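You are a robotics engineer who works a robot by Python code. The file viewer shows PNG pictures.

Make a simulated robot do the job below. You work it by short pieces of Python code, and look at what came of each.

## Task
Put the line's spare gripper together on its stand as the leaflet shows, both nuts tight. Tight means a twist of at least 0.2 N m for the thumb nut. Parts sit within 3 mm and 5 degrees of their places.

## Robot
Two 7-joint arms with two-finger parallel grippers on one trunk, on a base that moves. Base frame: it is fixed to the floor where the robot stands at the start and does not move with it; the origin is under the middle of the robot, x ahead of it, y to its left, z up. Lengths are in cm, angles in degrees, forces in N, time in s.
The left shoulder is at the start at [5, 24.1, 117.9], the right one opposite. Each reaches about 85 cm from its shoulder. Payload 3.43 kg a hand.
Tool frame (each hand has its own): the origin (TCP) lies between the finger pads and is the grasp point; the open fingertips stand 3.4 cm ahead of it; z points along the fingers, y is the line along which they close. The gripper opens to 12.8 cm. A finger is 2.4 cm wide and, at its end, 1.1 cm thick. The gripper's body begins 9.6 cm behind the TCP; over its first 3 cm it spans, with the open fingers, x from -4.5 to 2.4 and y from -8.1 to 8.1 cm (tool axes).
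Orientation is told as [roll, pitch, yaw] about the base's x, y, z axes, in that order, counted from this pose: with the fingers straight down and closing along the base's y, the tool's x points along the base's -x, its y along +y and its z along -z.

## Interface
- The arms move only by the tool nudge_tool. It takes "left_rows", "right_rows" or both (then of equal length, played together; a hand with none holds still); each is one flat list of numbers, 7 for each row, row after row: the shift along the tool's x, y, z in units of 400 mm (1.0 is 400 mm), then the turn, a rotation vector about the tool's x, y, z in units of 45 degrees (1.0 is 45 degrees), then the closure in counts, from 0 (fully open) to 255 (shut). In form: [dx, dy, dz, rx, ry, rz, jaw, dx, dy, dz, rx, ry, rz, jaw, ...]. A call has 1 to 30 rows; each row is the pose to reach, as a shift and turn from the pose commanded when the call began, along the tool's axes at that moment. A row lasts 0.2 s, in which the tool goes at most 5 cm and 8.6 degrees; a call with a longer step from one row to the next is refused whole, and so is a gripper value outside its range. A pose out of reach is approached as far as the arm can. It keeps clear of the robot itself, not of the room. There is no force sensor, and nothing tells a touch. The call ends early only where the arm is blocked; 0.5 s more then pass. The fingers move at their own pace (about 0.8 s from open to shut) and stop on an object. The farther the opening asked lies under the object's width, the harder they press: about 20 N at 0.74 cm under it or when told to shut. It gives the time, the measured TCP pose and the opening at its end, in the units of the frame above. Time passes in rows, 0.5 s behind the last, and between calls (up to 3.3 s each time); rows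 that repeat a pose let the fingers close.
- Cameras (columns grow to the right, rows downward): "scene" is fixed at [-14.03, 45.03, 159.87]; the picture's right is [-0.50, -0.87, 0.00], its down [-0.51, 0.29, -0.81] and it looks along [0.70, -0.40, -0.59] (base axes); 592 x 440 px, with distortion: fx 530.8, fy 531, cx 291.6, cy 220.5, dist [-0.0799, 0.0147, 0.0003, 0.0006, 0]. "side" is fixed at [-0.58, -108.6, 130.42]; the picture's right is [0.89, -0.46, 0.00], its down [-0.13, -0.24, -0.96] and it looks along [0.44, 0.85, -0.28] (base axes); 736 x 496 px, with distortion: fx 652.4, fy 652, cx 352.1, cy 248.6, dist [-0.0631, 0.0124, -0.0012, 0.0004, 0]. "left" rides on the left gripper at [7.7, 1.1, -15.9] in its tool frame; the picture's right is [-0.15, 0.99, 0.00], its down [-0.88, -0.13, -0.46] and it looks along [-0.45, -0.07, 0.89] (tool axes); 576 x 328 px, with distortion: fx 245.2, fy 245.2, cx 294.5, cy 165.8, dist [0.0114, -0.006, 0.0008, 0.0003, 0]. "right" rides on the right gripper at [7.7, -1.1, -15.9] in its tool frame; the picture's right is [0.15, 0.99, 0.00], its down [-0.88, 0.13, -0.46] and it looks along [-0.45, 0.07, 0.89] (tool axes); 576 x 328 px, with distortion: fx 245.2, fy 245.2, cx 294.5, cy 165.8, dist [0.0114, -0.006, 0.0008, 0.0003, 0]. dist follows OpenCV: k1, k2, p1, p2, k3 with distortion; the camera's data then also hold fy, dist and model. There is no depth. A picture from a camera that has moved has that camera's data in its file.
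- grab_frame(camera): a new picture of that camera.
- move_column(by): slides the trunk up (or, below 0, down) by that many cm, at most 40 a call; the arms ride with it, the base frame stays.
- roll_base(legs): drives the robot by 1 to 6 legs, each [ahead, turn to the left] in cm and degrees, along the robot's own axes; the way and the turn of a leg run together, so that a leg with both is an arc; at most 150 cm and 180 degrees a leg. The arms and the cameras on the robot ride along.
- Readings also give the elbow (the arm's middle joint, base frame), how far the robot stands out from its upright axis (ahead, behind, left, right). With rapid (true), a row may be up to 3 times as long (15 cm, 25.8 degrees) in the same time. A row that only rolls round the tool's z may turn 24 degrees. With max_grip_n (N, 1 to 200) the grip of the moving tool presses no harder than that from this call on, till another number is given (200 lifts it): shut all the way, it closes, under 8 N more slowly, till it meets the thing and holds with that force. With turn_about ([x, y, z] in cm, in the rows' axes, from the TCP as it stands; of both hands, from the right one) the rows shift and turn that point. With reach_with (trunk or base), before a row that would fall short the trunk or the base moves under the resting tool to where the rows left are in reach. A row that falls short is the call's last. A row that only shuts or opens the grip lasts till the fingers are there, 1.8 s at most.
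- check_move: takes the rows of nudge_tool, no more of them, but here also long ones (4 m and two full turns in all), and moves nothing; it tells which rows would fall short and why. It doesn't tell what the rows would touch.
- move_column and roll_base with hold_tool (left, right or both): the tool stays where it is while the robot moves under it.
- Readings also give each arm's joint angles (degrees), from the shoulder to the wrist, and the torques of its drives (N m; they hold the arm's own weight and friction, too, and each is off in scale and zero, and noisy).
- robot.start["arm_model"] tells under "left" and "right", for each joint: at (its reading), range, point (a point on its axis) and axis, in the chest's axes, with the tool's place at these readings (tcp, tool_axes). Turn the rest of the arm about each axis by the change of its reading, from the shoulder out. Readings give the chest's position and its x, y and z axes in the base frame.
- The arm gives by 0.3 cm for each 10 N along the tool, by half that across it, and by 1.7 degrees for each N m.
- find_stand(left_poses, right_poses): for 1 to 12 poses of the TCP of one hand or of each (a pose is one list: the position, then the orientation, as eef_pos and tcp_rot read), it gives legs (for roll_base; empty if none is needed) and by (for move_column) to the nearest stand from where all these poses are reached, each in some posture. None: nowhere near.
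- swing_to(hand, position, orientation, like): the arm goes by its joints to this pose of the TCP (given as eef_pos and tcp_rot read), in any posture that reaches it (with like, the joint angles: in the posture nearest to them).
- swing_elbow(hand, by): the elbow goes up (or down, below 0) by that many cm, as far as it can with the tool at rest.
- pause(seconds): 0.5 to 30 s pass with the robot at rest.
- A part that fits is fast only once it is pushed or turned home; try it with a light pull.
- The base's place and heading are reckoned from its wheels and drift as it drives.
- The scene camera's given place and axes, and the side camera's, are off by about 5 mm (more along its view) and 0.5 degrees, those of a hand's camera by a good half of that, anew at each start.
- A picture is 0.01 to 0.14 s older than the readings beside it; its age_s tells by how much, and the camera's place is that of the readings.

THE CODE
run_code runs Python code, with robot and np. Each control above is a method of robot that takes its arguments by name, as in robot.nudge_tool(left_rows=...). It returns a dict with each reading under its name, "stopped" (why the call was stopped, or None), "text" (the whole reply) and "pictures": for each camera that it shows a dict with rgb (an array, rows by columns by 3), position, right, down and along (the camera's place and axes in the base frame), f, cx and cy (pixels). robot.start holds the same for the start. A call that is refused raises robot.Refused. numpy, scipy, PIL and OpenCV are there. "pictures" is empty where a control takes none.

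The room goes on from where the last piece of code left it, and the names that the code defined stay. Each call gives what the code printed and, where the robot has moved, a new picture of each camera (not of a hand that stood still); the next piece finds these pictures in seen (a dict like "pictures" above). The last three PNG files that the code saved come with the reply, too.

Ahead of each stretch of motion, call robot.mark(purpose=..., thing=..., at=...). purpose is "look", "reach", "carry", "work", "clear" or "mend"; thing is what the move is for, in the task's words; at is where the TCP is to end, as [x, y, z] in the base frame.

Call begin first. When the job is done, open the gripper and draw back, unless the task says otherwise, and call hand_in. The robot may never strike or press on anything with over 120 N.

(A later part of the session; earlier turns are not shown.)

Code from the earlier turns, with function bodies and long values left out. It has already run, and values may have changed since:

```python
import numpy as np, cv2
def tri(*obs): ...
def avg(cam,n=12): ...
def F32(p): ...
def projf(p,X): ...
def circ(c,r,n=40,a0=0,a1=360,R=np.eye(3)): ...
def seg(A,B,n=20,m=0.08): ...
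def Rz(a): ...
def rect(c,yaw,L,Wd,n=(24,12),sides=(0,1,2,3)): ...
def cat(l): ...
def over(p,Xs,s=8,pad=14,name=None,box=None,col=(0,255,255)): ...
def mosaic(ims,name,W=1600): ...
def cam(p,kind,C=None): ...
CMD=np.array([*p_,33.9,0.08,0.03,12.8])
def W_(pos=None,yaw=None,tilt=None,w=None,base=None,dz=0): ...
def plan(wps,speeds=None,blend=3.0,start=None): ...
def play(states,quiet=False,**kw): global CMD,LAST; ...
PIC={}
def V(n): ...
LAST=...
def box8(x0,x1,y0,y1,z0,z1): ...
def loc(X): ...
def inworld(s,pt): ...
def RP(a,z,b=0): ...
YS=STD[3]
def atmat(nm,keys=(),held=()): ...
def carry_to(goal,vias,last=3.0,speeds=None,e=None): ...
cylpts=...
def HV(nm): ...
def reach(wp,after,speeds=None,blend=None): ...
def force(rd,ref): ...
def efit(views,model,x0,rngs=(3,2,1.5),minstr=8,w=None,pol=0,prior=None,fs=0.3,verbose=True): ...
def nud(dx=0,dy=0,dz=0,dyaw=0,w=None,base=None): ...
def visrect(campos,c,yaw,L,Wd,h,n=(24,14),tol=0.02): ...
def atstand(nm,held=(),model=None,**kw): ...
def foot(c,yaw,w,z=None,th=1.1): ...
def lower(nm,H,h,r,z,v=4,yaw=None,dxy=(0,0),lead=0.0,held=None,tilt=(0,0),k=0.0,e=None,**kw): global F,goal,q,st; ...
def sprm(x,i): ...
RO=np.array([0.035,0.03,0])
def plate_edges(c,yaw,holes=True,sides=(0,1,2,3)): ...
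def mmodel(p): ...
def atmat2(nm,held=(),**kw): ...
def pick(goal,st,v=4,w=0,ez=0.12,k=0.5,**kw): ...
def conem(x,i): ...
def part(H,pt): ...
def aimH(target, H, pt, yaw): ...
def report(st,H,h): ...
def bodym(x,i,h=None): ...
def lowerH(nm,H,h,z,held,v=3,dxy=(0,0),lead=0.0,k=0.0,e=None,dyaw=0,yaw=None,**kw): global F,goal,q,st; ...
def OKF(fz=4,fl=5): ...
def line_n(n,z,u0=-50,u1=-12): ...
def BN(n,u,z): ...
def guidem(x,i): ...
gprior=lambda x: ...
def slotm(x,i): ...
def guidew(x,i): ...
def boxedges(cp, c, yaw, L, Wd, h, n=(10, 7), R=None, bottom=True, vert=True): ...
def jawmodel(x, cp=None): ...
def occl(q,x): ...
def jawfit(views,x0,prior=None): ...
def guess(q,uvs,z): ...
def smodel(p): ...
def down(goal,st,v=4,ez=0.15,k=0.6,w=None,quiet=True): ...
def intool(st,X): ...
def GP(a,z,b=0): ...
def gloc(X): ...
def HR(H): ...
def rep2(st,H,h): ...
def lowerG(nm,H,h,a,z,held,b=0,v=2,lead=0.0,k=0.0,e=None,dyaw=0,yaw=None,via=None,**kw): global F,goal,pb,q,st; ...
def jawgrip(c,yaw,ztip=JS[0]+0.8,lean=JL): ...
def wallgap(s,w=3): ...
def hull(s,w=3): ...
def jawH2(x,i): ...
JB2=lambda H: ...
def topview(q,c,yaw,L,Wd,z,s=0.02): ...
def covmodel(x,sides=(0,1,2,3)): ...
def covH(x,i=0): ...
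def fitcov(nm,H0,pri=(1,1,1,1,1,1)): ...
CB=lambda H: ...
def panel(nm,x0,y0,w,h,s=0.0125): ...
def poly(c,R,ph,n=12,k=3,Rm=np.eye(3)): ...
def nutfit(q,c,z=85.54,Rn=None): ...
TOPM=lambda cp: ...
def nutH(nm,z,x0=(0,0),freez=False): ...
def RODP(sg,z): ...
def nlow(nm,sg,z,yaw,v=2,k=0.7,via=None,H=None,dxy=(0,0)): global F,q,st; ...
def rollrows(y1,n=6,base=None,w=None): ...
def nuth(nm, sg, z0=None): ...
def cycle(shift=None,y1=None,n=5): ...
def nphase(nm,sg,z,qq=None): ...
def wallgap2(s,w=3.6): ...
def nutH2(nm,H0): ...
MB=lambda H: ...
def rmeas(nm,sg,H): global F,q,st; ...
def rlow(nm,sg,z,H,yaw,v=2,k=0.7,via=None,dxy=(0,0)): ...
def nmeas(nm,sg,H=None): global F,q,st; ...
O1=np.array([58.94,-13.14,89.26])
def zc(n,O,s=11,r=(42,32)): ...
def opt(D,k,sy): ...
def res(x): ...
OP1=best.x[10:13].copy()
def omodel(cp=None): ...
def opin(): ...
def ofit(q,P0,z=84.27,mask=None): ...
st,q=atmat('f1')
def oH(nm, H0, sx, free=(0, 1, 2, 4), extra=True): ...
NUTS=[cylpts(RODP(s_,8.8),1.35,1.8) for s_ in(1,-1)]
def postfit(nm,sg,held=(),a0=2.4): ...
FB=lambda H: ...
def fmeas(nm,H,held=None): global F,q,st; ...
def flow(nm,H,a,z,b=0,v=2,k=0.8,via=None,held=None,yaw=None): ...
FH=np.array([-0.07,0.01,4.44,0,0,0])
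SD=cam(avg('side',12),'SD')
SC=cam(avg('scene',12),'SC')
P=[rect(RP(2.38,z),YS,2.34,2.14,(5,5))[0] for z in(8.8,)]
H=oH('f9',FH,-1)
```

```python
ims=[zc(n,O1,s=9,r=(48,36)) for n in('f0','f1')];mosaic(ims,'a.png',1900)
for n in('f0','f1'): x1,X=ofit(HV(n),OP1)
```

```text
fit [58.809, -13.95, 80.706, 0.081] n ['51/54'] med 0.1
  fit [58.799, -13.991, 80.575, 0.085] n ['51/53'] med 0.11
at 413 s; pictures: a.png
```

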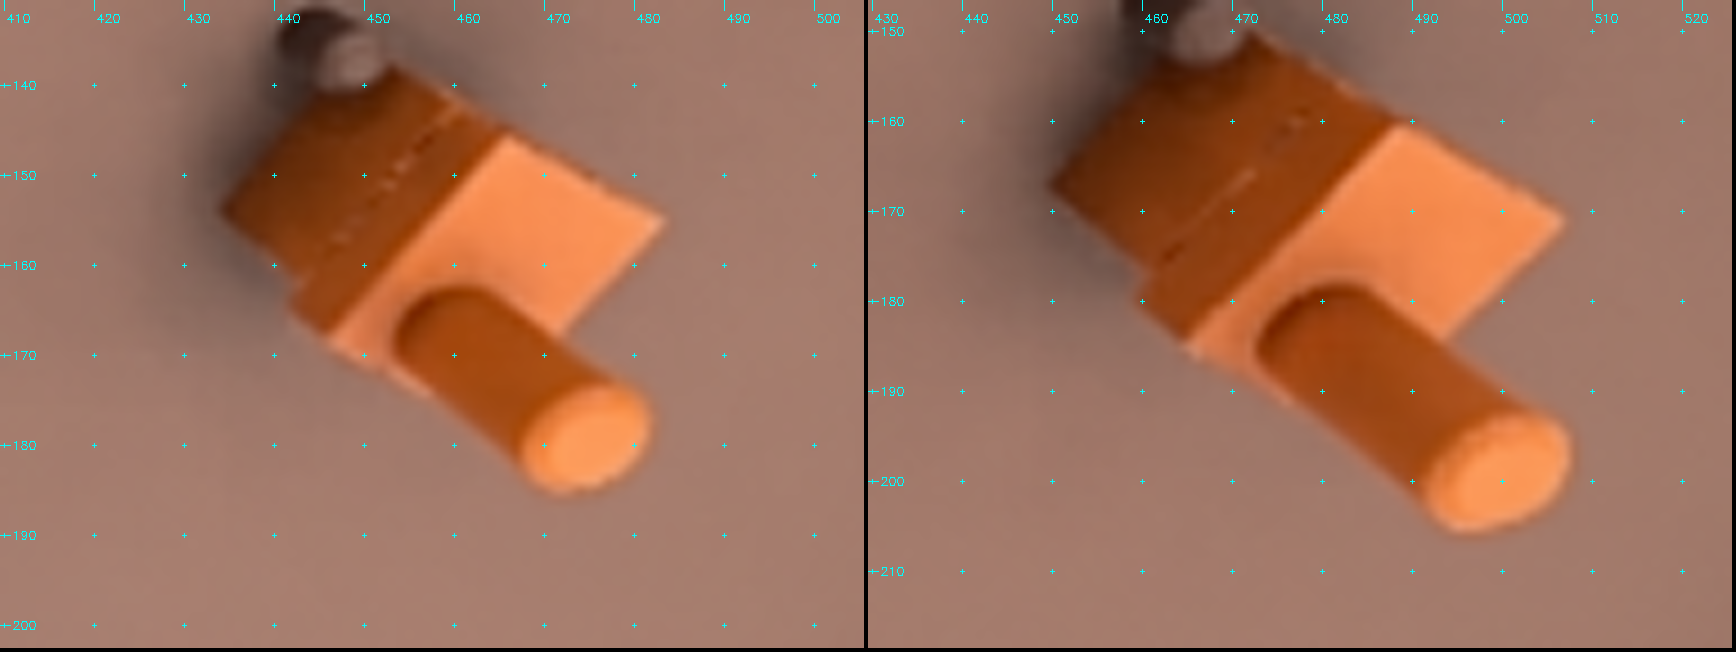

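```python
X,e=tri((HV('f0'),(448.5,137.3)),(HV('f1'),(467,150)),(V('R2'),(167,173)));print(X,e,Rz(80.6).T@(X-[58.8,-13.96,84.27]))
```

```text
[ 60.17 -15.22  85.09] [array([ 0.1, -0. ]), array([0.4, 0.1]), array([ 0.4, -0.1])] [-1.02 -1.56  0.82]
at 413 s; pictures: none, as the robot has not moved
```

```python
robot.mark(purpose='clear',thing='first orange finger',at=[float(v) for v in CMD[:3]+[0,0,1.3]])
s=nud(0.05,-0.03,1.28);play(np.vstack([plan([s],[4]),s,W_(base=s,w=3.8)]),quiet=True)
OP1=np.array([58.8,-13.95,80.6]);yw=OP1[2]-180;hov=W_([OP1[0],OP1[1],91.5],yw,(0,0),3.8)
wp=[W_([CMD[0],CMD[1],105.3]),W_([53,4,103.5],-85,(0,0),3.8),W_(base=hov,dz=5.5),hov]
after=[W_(base=hov,dz=-2.6),W_(base=hov,dz=6),W_([51,8,106.5],-80,(0,0)),W_([*RP(-2.4,0)[:2],106.5],YS,(0,0)),W_([*RP(-2.4,0)[:2],99.8],YS,(0,0))]
robot.mark(purpose='reach',thing='second orange finger',at=[float(OP1[0]),float(OP1[1]),89.0])
print(reach(wp,after,blend=[1.0,4,3]))
st,q=atmat('e0');print(st-CMD[:6]);q['mask']=PIC['e0']['mask']
x,X=ofit(q,OP1);print(intool(st,[x[0],x[1],84.27+x[3]]))
mosaic([over(q,X,s=12,pad=24)],'a.png',1900)
```

```text
t=418.7 rows=16 cmd [ 58.8  -13.95  91.5  -99.4    0.     0.     3.8 ] err [ 0.01 -0.02  0.04 -0.16  0.03 -0.06] w 3.76 q [91.9, 95.1, -97.3, 126.8, -93.5, 85.8, -14.7] tau [6.34, -0.57, 4.31, 0.47, -0.11, -0.14, 0.08]
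True
[ 0.01 -0.02  0.04 -0.16  0.03 -0.06]
  fit [58.709, -13.946, 80.648, 0.182] n ['59/64'] med 0.23
[ 0.01 -0.11  7.08]
at 419 s; pictures: scene, right, side, a.png
```

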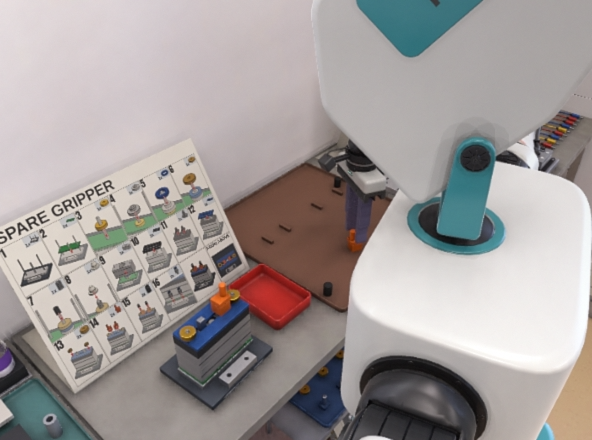

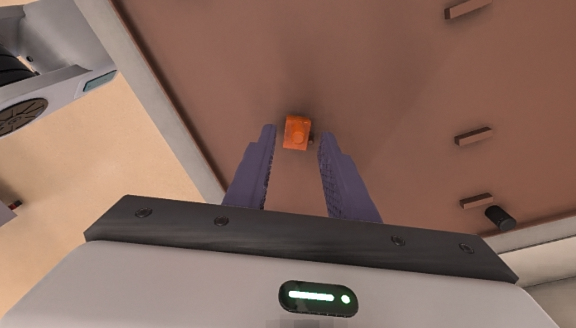

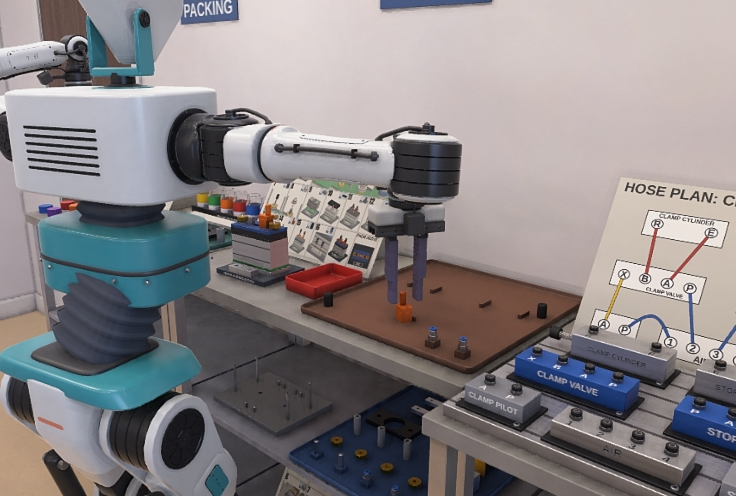

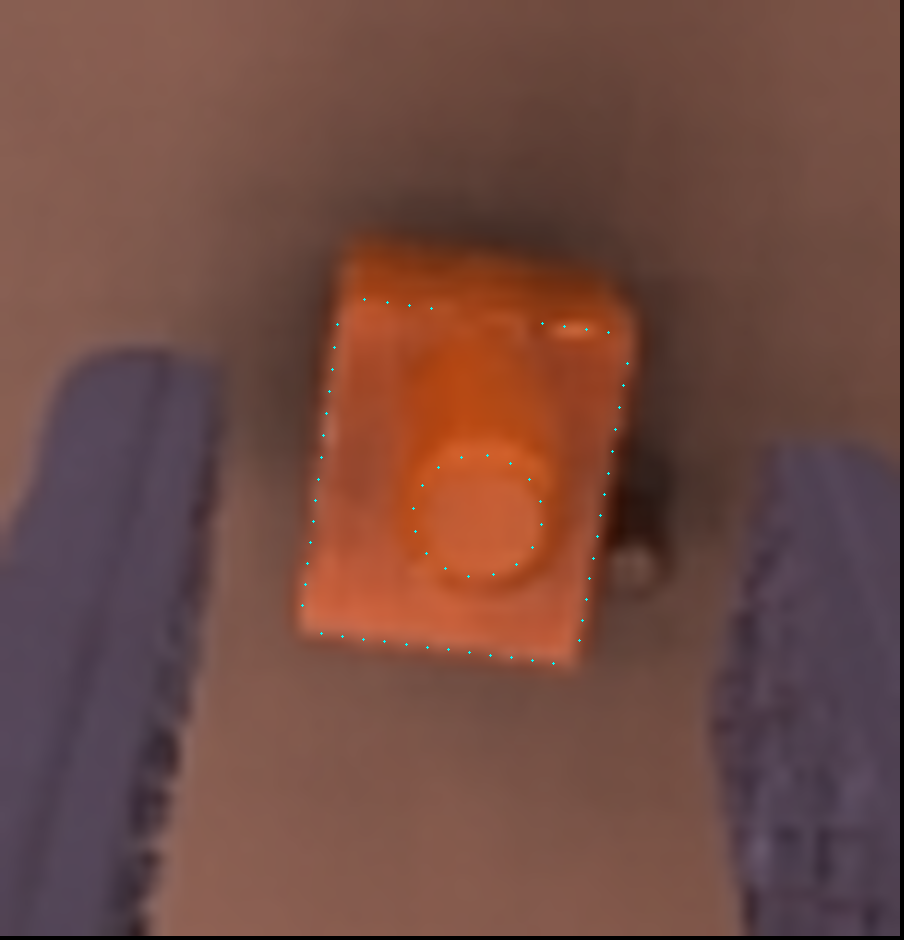

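```python
g=np.array([x[0],x[1],84.27+0.05+1.25+3.43,x[2]-180,0,0])
pick(g,st,v=4,ez=0.1,k=0.6);print('w',LAST['right_gripper_width'])
st,q=atmat('e1');print(st-g,intool(st,[x[0],x[1],84.3]))
H0=np.array([*intool(st,[x[0],x[1],84.3]),0,0,0]);H0[1]=0
EH=oH('e1',H0,1);print(EH);im0=oH.im
if 2.1<LAST['right_gripper_width']<2.25 and abs(EH[4])<3:
    EH[4]=0;goal=aimH(RP(-2.32,11.4),EH,[0,0,0],YS);print(goal)
    robot.mark(purpose='carry',thing='second orange finger',at=[float(v) for v in goal[:3]-[0,0,2.45]])
    ok=carry_to(goal,[W_(dz=8),W_([50,10,107],-78)],last=4.6)
    REF=LAST;ORR=[np.array([RP(2.38+p[0],8.95+p[2],p[1]) for p in box8(-1.2,1.5,-1.1,1.1,0,2.7)]),cylpts(RP(3.2,11.6),.62,2.5)]
    fmeas('e2',EH,FB(EH)+NUTS+ORR);H=oH('e2',EH,1)
    mosaic([im0,oH.im,over(q,[rect(RP(-2.32,10.53),YS,1.02,.82,(8,7))[0]],s=9,pad=40)],'a.png',1900)
```

```text
w 2.15
[-0.04  0.17  0.09 -0.28  0.02 -0.1 ] [-0.16  0.06  4.79]
  fit [-0.138, -0.006, 4.786, -0.069] n ['53/60'] med 0.21
[-0.14 -0.01  4.79  0.   -0.07  0.  ]
[ 44.37  27.48 102.38 -67.41   0.     0.  ]
t=424.8 rows=18 cmd [ 44.3   27.5  102.3  -67.41   0.     0.     0.  ] err [ 0.   -0.07 -0.07 -0.34 -0.11 -0.26] w 2.15 q [102.8, 10.4, -90.2, 91.1, -77.6, 92.2, 2.6] tau [19.81, 1.92, 5.1, -0.73, -0.09, -0.13, 0.03]
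e2 t 424.8 err [ 0.12 -0.01 -0.08 -0.41 -0.07 -0.13] bottom [-2.3   0.05 11.24] F [0. 0. 0.] Mz 0.03 w 2.15
  fit [-0.102, -0.021, 4.771, 0.242] n ['55/60'] med 0.14
at 425 s; pictures: scene, right, side, a.png
```

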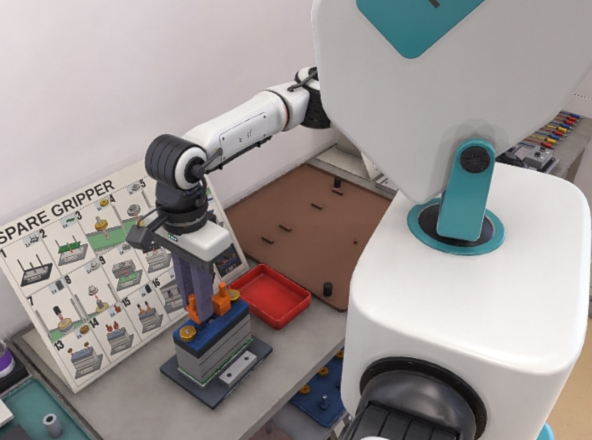

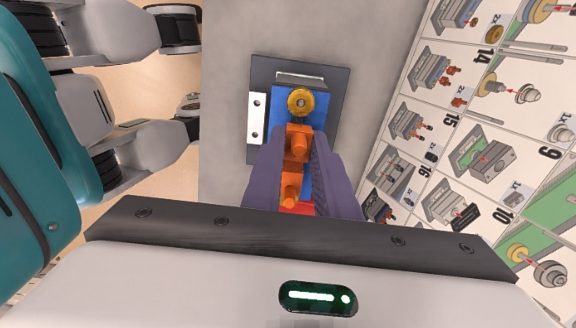

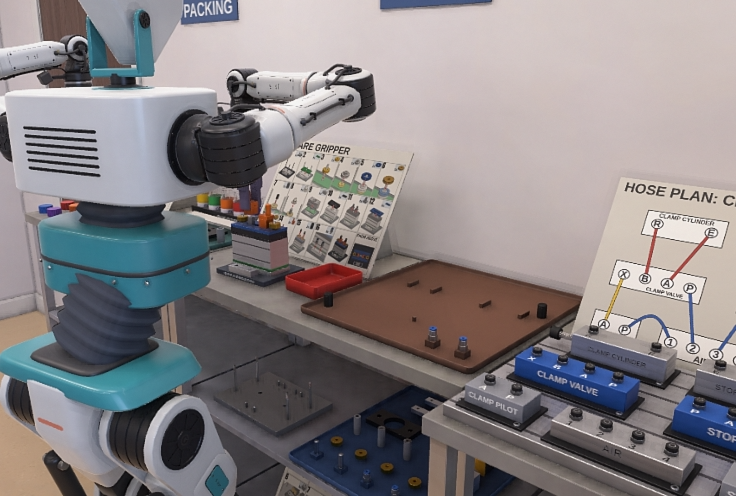

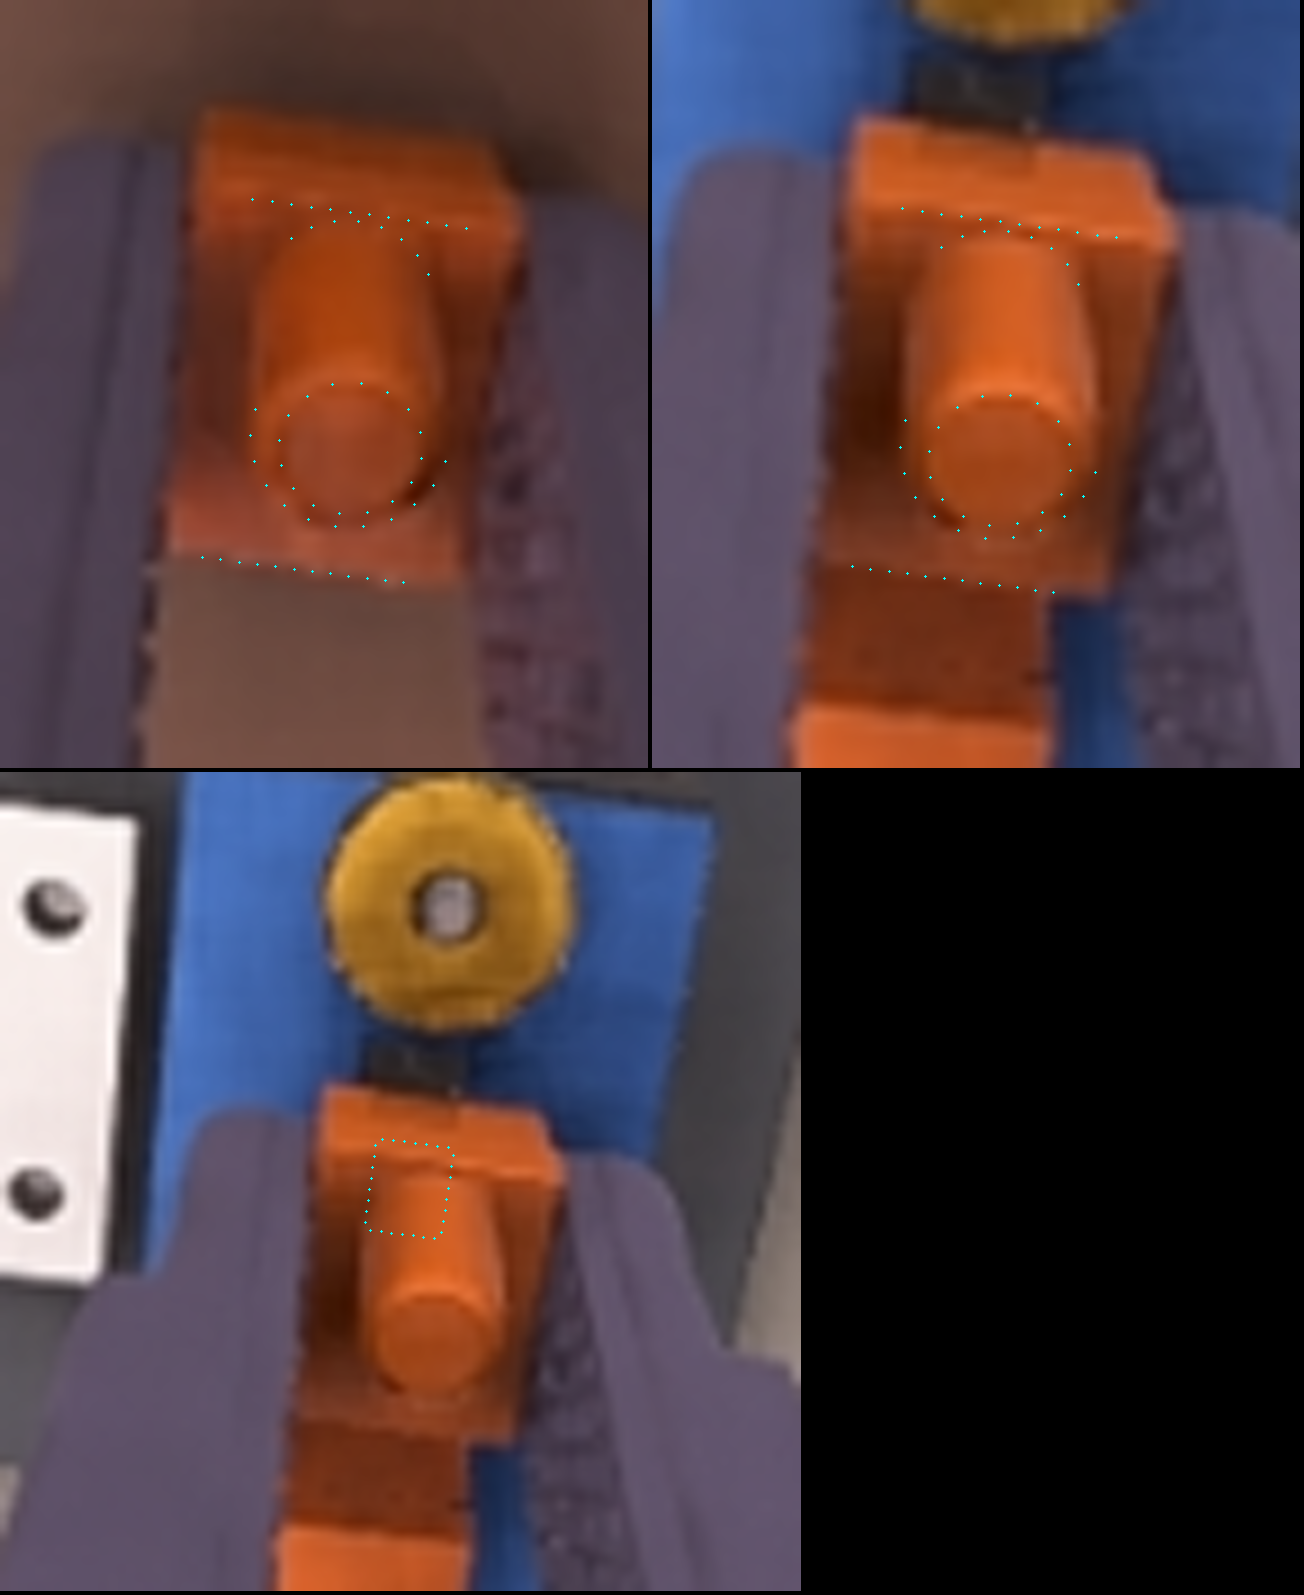

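```python
PL=np.mean([postfit(n,-1,FB(FH),2.33) for n in('f4','f6','f8','f9')],0);print(PL)
EH=np.array([-0.115,-0.015,4.78,0,0.1,0]);HE=FB(EH)+NUTS+ORR
flow('e3',EH,PL[0],10.75,b=PL[1],k=0.7,held=HE);REF=LAST
pb=loc(inworld(st,EH[:3]))-RO
if np.linalg.norm(pb[:2]-PL[:2])<0.09:
    flow('e4',EH,PL[0],10.1,b=PL[1],k=1.0,v=1.5,held=HE);H=oH('e4',EH,1)
mosaic([oH.im],'a.png',1900)
```

```text
f4 -1 [-2.34 -0.03  0.17] 30
f6 -1 [-2.33 -0.02  0.23] 30
f8 -1 [-2.35 -0.02  0.03] 30
f9 -1 [-2.33 -0.01  0.34] 30
[-2.33 -0.02  0.19]
e3 t 425.7 err [ 0.2   0.05  0.05 -0.41 -0.06 -0.12] bottom [-2.34  0.1  10.83] F [-0.35  0.3  -1.53] Mz -0.04 w 2.15
at 426 s; pictures: scene, right, side, a.png
```

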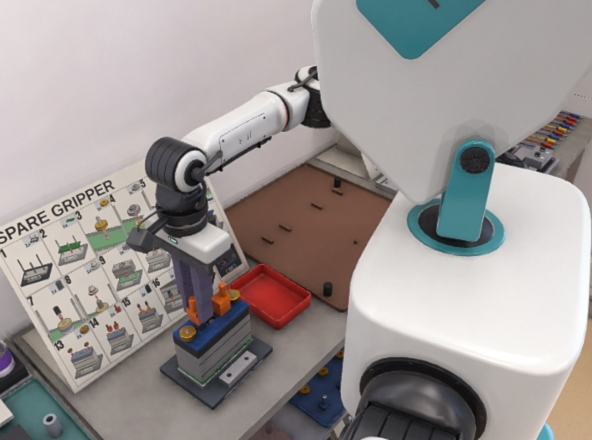

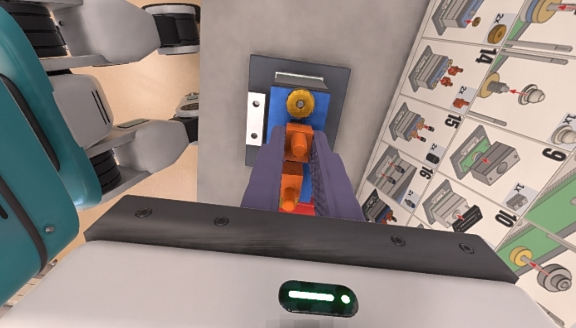

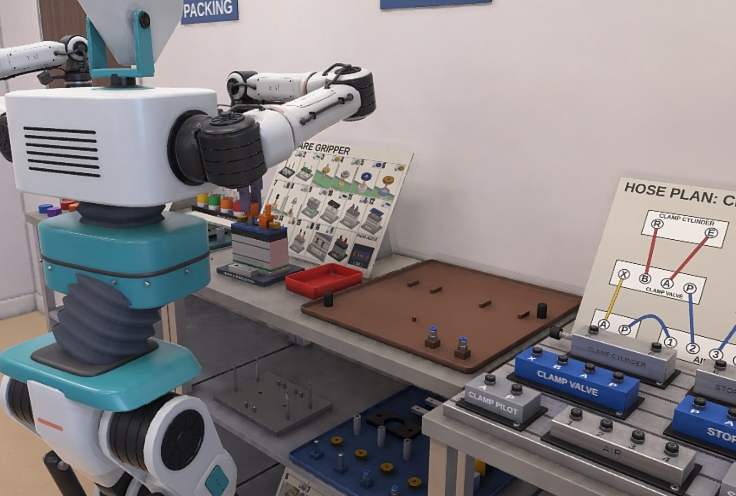

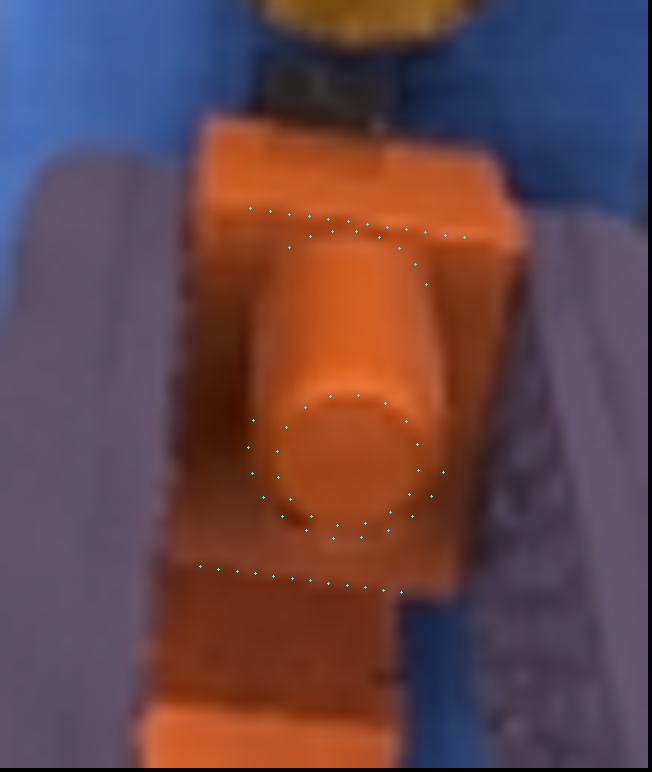

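```python
flow('e4',EH,PL[0],10.1,b=PL[1],k=1.0,v=1.2,held=HE,via=[10.7]);H=oH('e4',EH,1);ims=[oH.im]
if OKF(3,4):
    flow('e5',EH,-2.45,8.5,b=0,k=0.8,v=1.6,held=HE);H=oH('e5',EH,1);ims.append(oH.im)
mosaic(ims,'a.png',1900)
```

```text
e4 t 426.9 err [ 0.15  0.02 -0.01 -0.53 -0.13 -0.16] bottom [-2.31 -0.07 10.04] F [ 0.28 -0.32  1.38] Mz 0.03 w 2.15
  fit [-0.109, -0.019, 4.751, 0.106] n ['51/60'] med 0.2
e5 t 428.4 err [ 0.13  0.09  0.47 -0.36 -0.1  -0.1 ] bottom [-2.51  0.03  8.96] F [ 1.43 -0.5   8.04] Mz 0.08 w 2.15
  fit [-0.132, -0.016, 4.78, 0.046] n ['48/60'] med 0.18
at 428 s; pictures: scene, right, side, a.png
```

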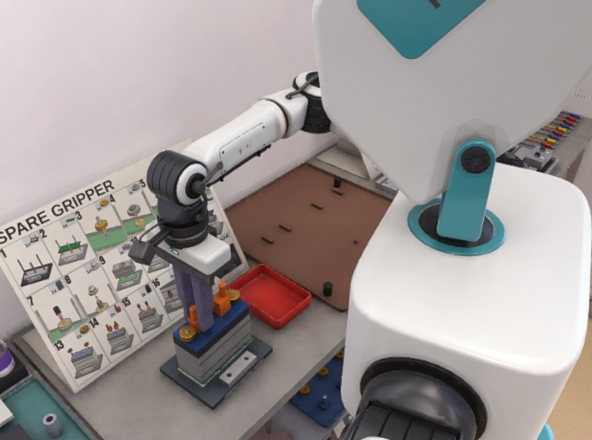

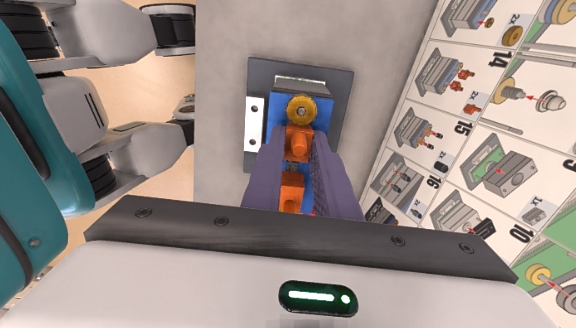

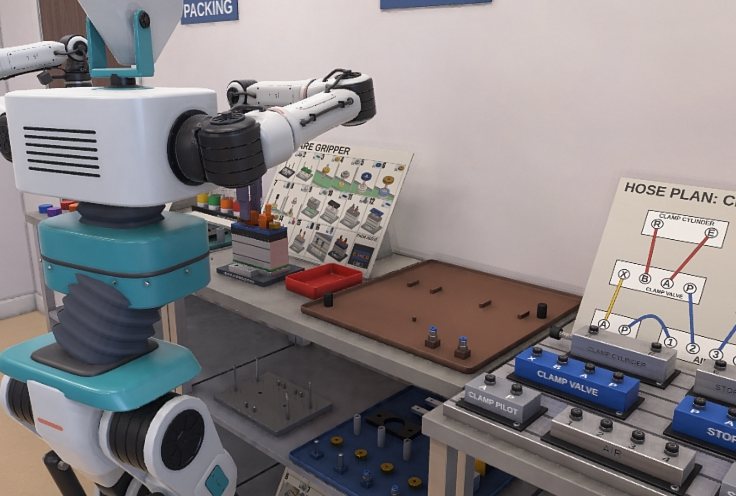

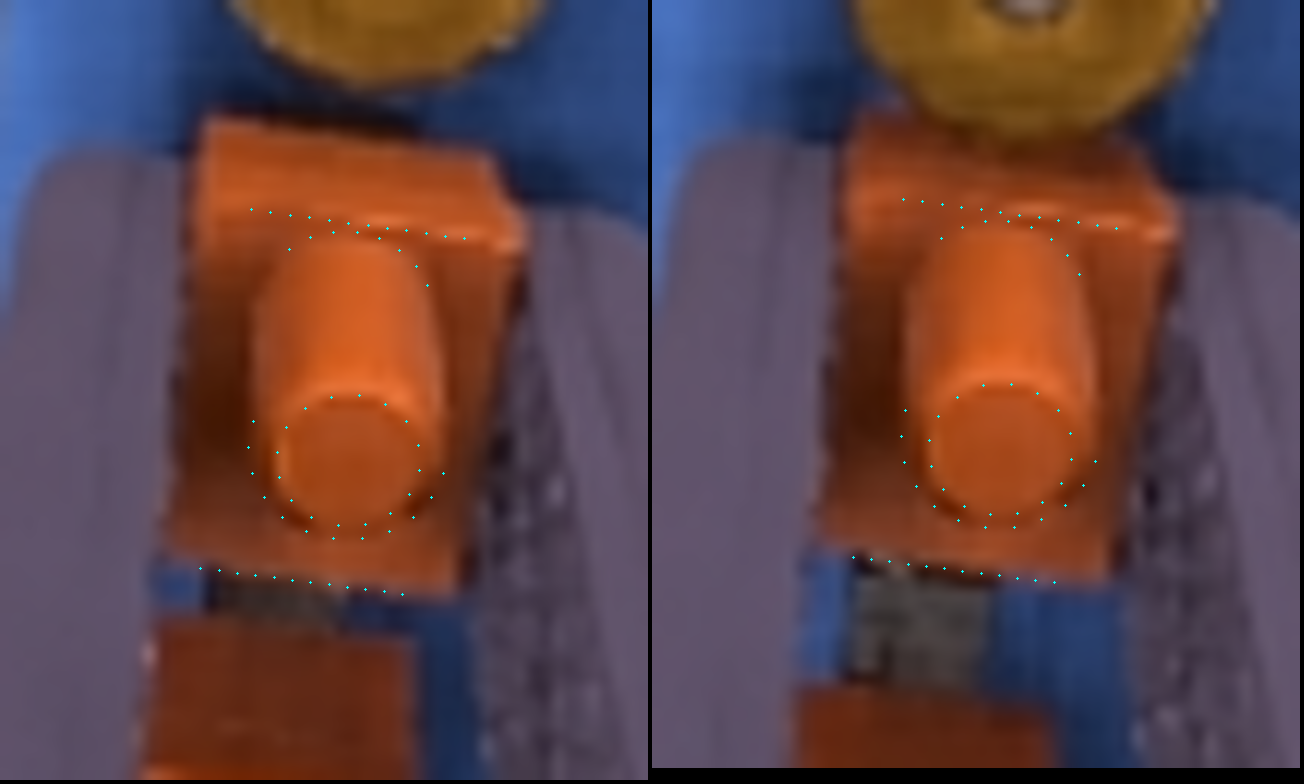

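```python
C1=np.array([49.75,-0.8,86.73]);C2=np.array([81.93,-24.93,86.72]);FT1=np.array([56.92,-25.8,87.47]);FT2=np.array([58.9,-31.43,87.47])
def zz(n,O,s=9,r=(26,24),g=0.55,h=1.2):
    qq=V(n) if n in('R1','R2') else HV(n);uv=projf(qq,O-[0,0,h])[0]
    im=np.clip(255*(F32(qq)/255)**g,0,255).astype(np.uint8);d=dict(qq);d['rgb']=im
    return over(d,[O,O*[1,1,0]+[0,0,84.21]],s=s,box=(int(max(0,uv[0]-r[0])),int(max(0,uv[1]-r[1])),int(min(576,uv[0]+r[0])),int(min(328,uv[1]+r[1]))))
mosaic([zz('v6',C1),zz('R2',C1),zz('o0',C1),zz('s0',C1),zz('n0',C2),zz('n1',C2),zz('e0',C2),zz('e1',C2)],'a.png',1900)
mosaic([zz(n,O,s=8,r=(38,28),g=0.8,h=1.6) for n,O in(('v1',FT1),('v1',FT2),('v0',FT2),('n0',FT1),('n0',FT2),('n1',FT2),('j0',FT2),('n1',FT1),('R1',FT1))],'b.png',1900)
```

```text
at 428 s; pictures: a.png, b.png
```

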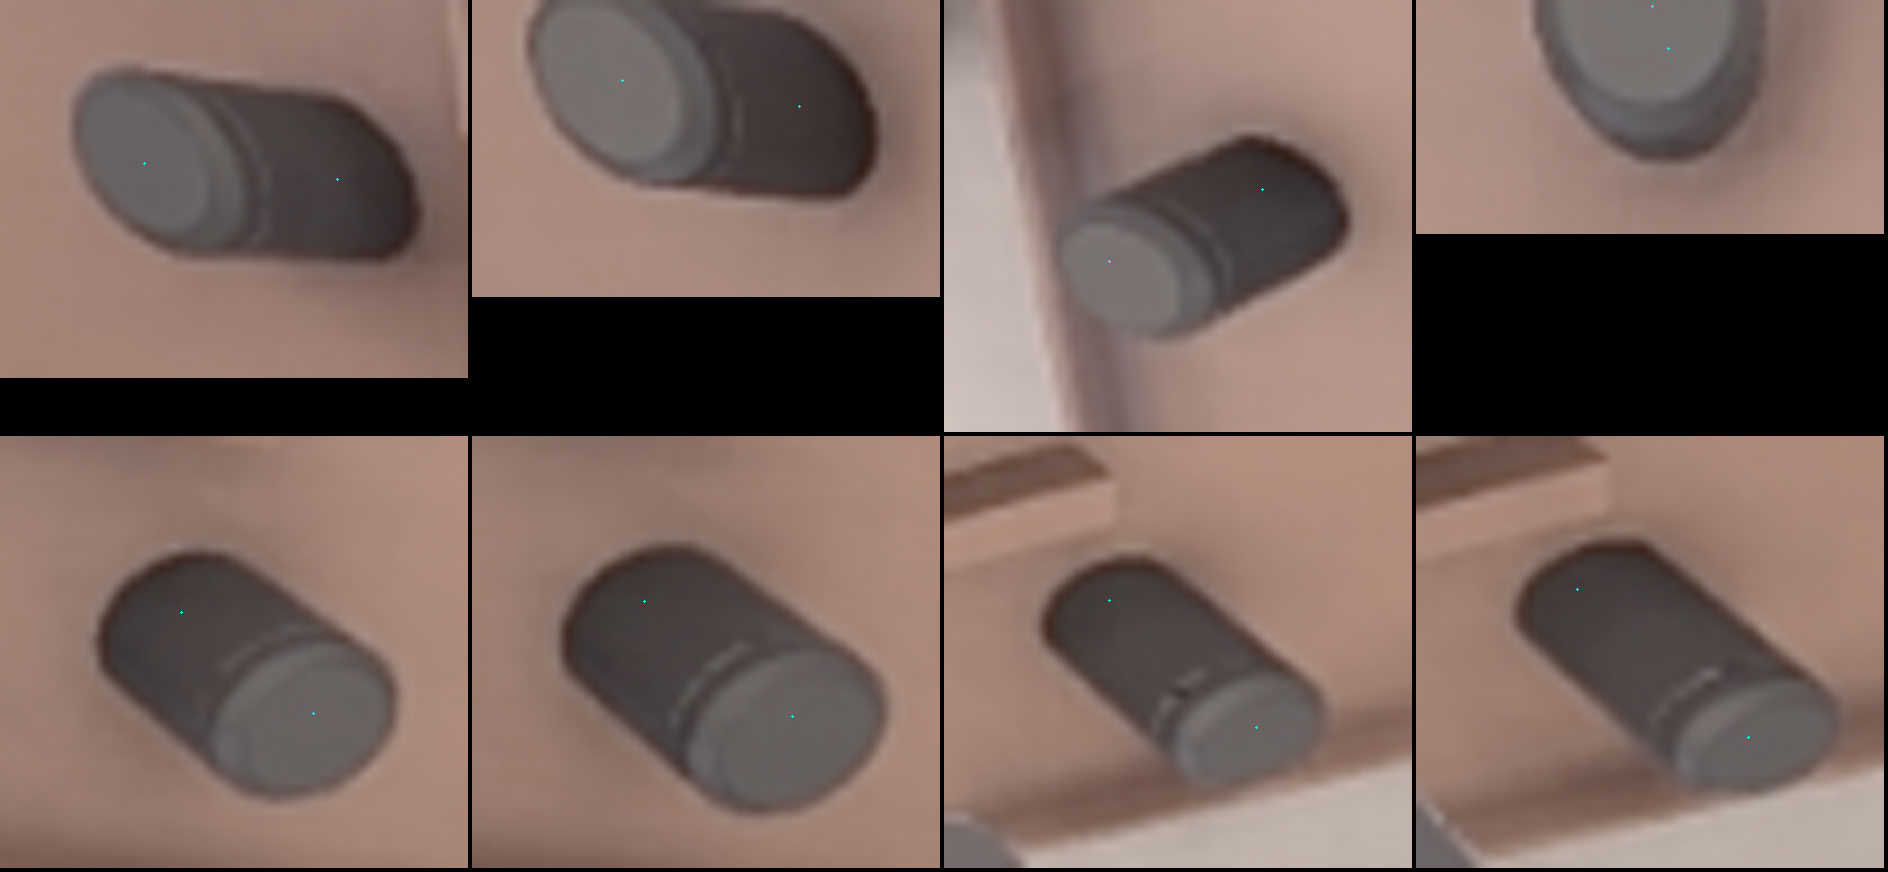

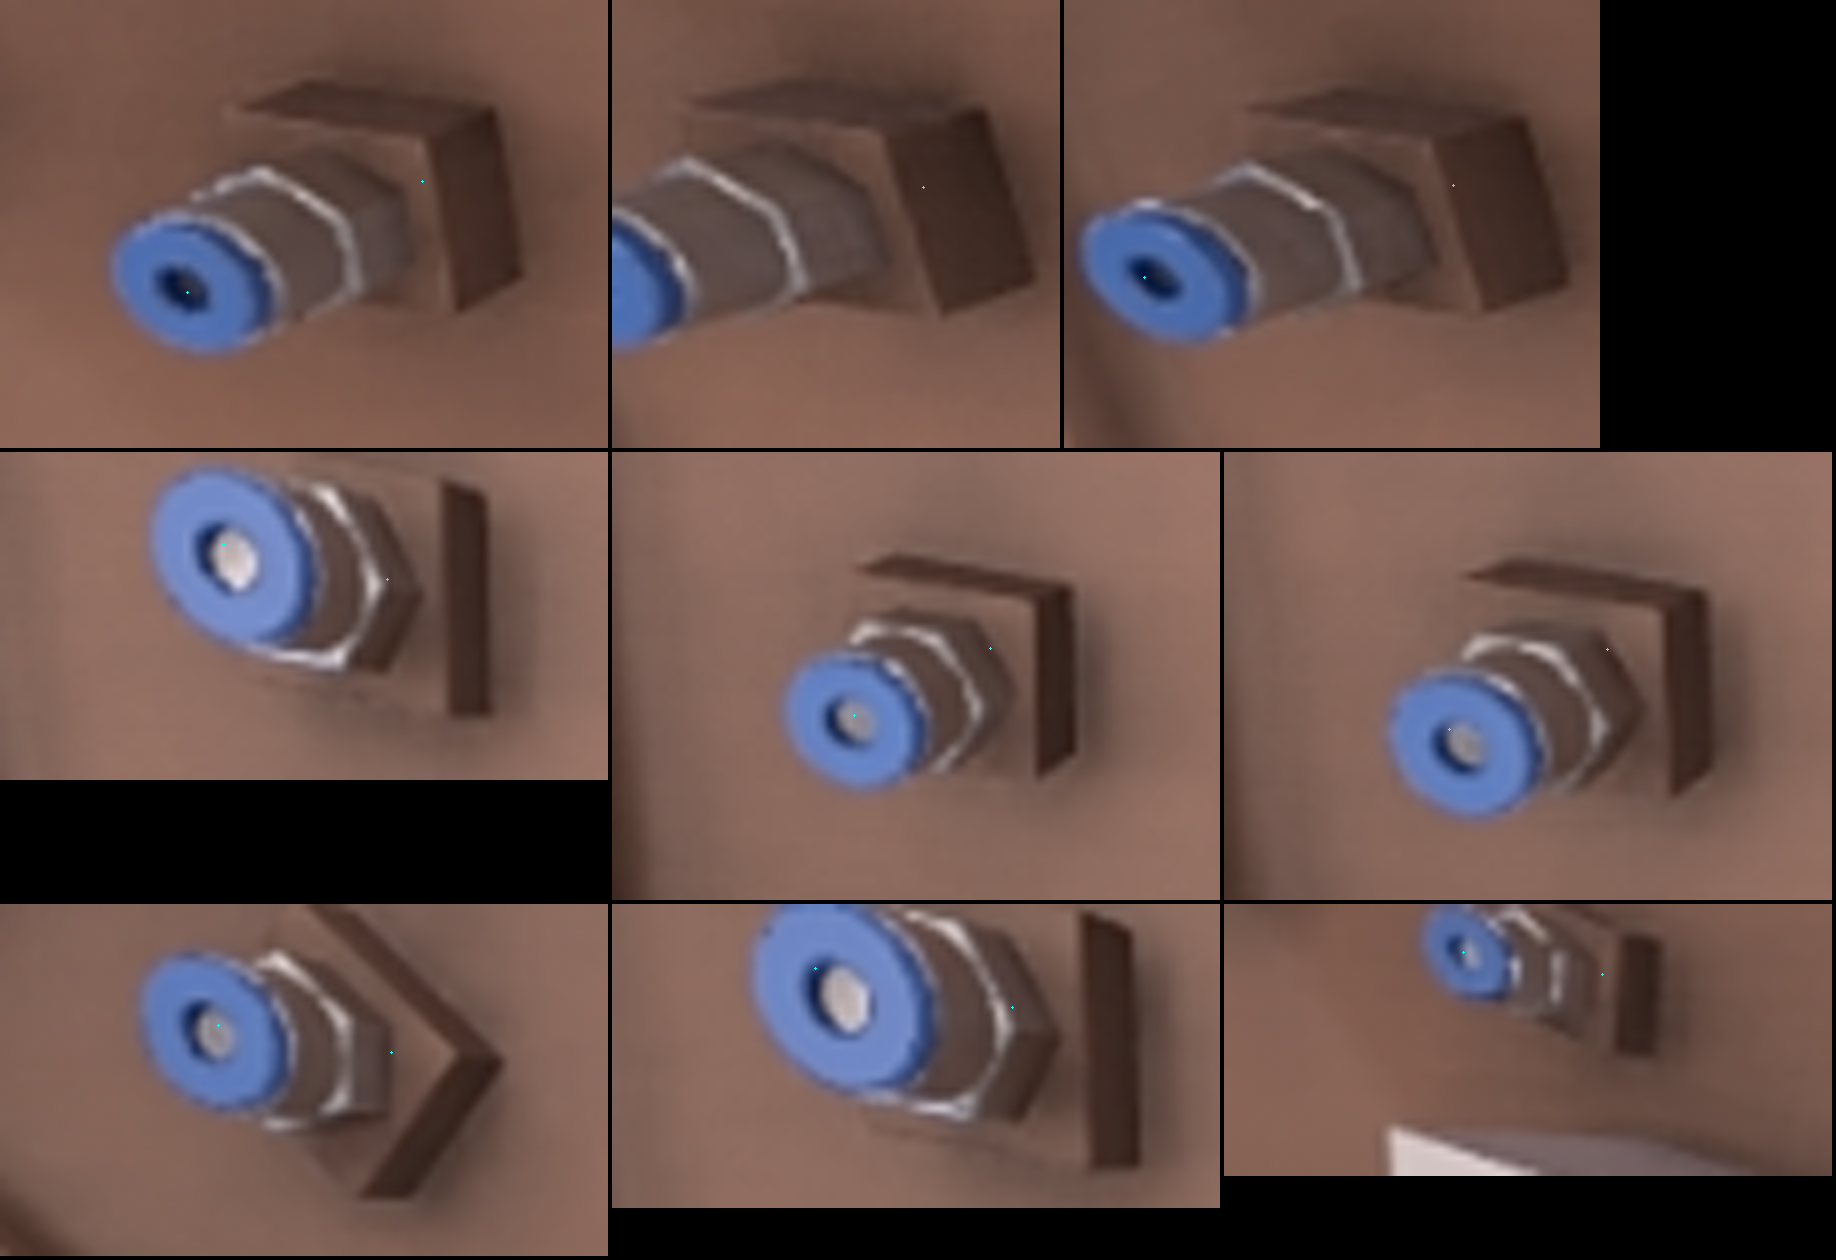

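```python
robot.mark(purpose='clear',thing='second orange finger',at=[float(v) for v in CMD[:3]+[0,0,0.35]])
s=nud(0.03,0,0.33);play(np.vstack([s,s,W_(base=s,w=3.8)]),quiet=True)
hov=W_([C1[0],C1[1],91.0],YS,(0,0),3.4)
wp=[W_([CMD[0],CMD[1],105.3]),W_([48,12,105],YS,(0,0),3.4),W_(base=hov,dz=6),hov]
after=[W_(base=hov,dz=-2.2),W_(base=hov,dz=7),W_([48,12,106.5],YS,(0,0)),W_([*RP(3.2,0)[:2],106.5],YS,(0,0)),W_([*RP(3.2,0)[:2],102.5],YS,(0,0))]
robot.mark(purpose='reach',thing='first black cap',at=[float(C1[0]),float(C1[1]),88.7])
print(reach(wp,after,blend=[1.0,4,3]))
st,q=atmat('a0');print(st-CMD[:6]);q['mask']=PIC['a0']['mask']
def capmodel(c,az,R=.9,rt=.68,ch=.2,h=2.5,Rm=np.eye(3),side=True):
    # c top centre; az: azimuth toward the camera
    l=[circ([0,0,0],rt,24),circ([0,0,-ch],R,12,az+130,az+230),circ([0,0,-h],R,14,az-60,az+60)]
    X,Tn=cat(l);return X@Rm.T+c,Tn@Rm.T
def capfit(q,C):
    d=q['position']-C;az=np.degrees(np.arctan2(d[1],d[0]))
    x=efit([q],lambda x,i:capmodel(np.array([x[0],x[1],C[2]]),az,x[2],x[3],.2,x[4]),[C[0],C[1],.9,.68,2.5],rngs=(4,2,1.2),w=(1,1,1),minstr=3,prior=lambda x:(x[2:]-[.9,.68,2.5])*[3,3,3])
    capfit.im=over(q,capmodel(np.array([x[0],x[1],C[2]]),az,x[2],x[3],.2,x[4])[0],s=14,pad=16);return x
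x=capfit(q,C1);print(intool(st,[x[0],x[1],C1[2]]));ims=[capfit.im]
for n,C in(('v6',C1),('n1',C2),('n0',C2)): capfit(HV(n),C);ims.append(capfit.im)
mosaic(ims,'a.png',1900)
```

```text
t=432.6 rows=14 cmd [ 49.75  -0.8   91.   -67.41   0.     0.     3.4 ] err [ 0.02 -0.07  0.03 -0.09 -0.07 -0.17] w 3.47 q [91.2, 68.7, -98.6, 137.9, -95.4, 84.9, -9.1] tau [11.77, -0.67, 4.03, 0.43, -0.06, -0.11, 0.08]
True
[ 0.02 -0.07  0.03 -0.09 -0.07 -0.17]
  fit [49.691, -0.944, 0.916, 0.868, 2.412] n ['50/50'] med 0.09
[-0.02 -0.11  4.3 ]
  fit [49.689, -0.689, 1.003, 0.873, 2.245] n ['48/50'] med 0.13
  fit [82.054, -25.089, 1.018, 0.878, 2.21] n ['50/50'] med 0.15
  fit [81.962, -25.05, 0.994, 0.876, 2.244] n ['50/50'] med 0.16
at 433 s; pictures: scene, right, side
```

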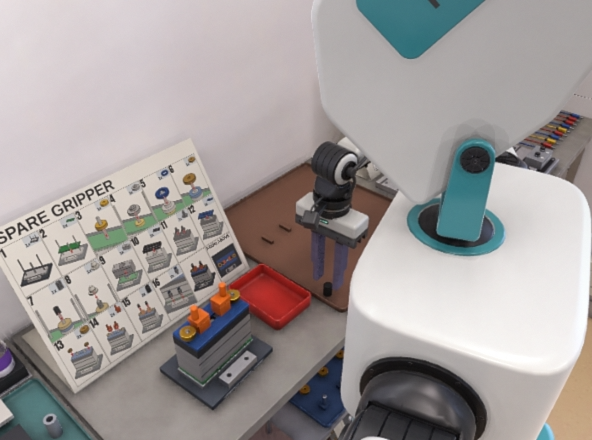

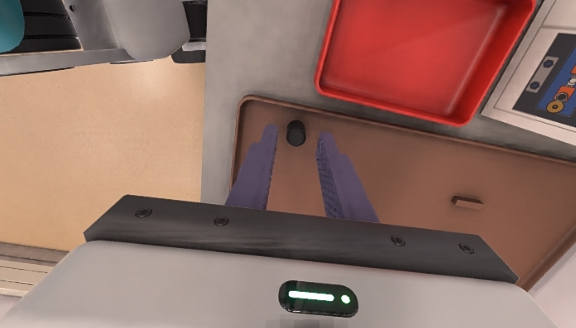

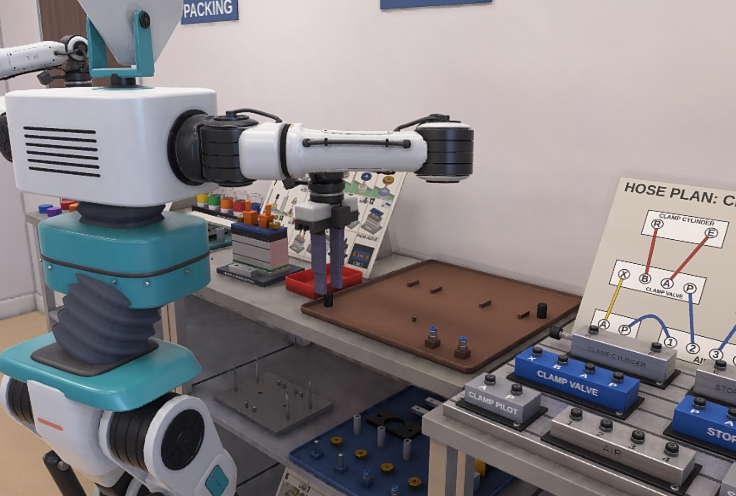

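```python
def capmodel(c,az,R=.9,ch=.2,h=2.5,Rm=np.eye(3)):
    e=lambda a:np.array([np.cos(np.radians(a)),np.sin(np.radians(a)),0])*R
    l=[circ([0,0,-ch],R,16,az+105,az+255),circ([0,0,-h],R,16,az-75,az+75)]+[seg(e(az+s*88)-[0,0,ch],e(az+s*88)-[0,0,h],8) for s in(1,-1)]
    X,Tn=cat(l);return X@Rm.T+c,Tn@Rm.T
def bright(q,g=0.55): d=dict(q);d['rgb']=np.clip(255*(F32(q)/255)**g,0,255).astype(np.uint8);return d
def capfit(q,C):
    d=q['position']-C;az=np.degrees(np.arctan2(d[1],d[0]));m=lambda x,i=0:capmodel(np.array([x[0],x[1],C[2]]),az,x[2],.2,x[3])
    x=efit([q],m,[C[0],C[1],.9,2.5],rngs=(4,2,1.2),w=(1,1,1),minstr=3,prior=lambda x:(x[2:]-[.9,2.5])*[3,3])
    capfit.im=over(bright(q),m(x)[0],s=10,pad=12);return x
x=capfit(q,C1);print(intool(st,[x[0],x[1],C1[2]]));ims=[capfit.im]
for n,C in(('v6',C1),('n1',C2),('n0',C2)): capfit(HV(n),C);ims.append(capfit.im)
mosaic(ims,'a.png',1800)
```

```text
fit [49.706, -0.968, 0.897, 2.562] n ['48/48'] med 0.09
[-0.05 -0.11  4.3 ]
  fit [49.753, -0.825, 0.887, 2.592] n ['48/48'] med 0.1
  fit [82.215, -25.101, 0.894, 2.587] n ['48/48'] med 0.09
  fit [82.103, -25.067, 0.893, 2.589] n ['48/48'] med 0.1
at 433 s; pictures: a.png
```

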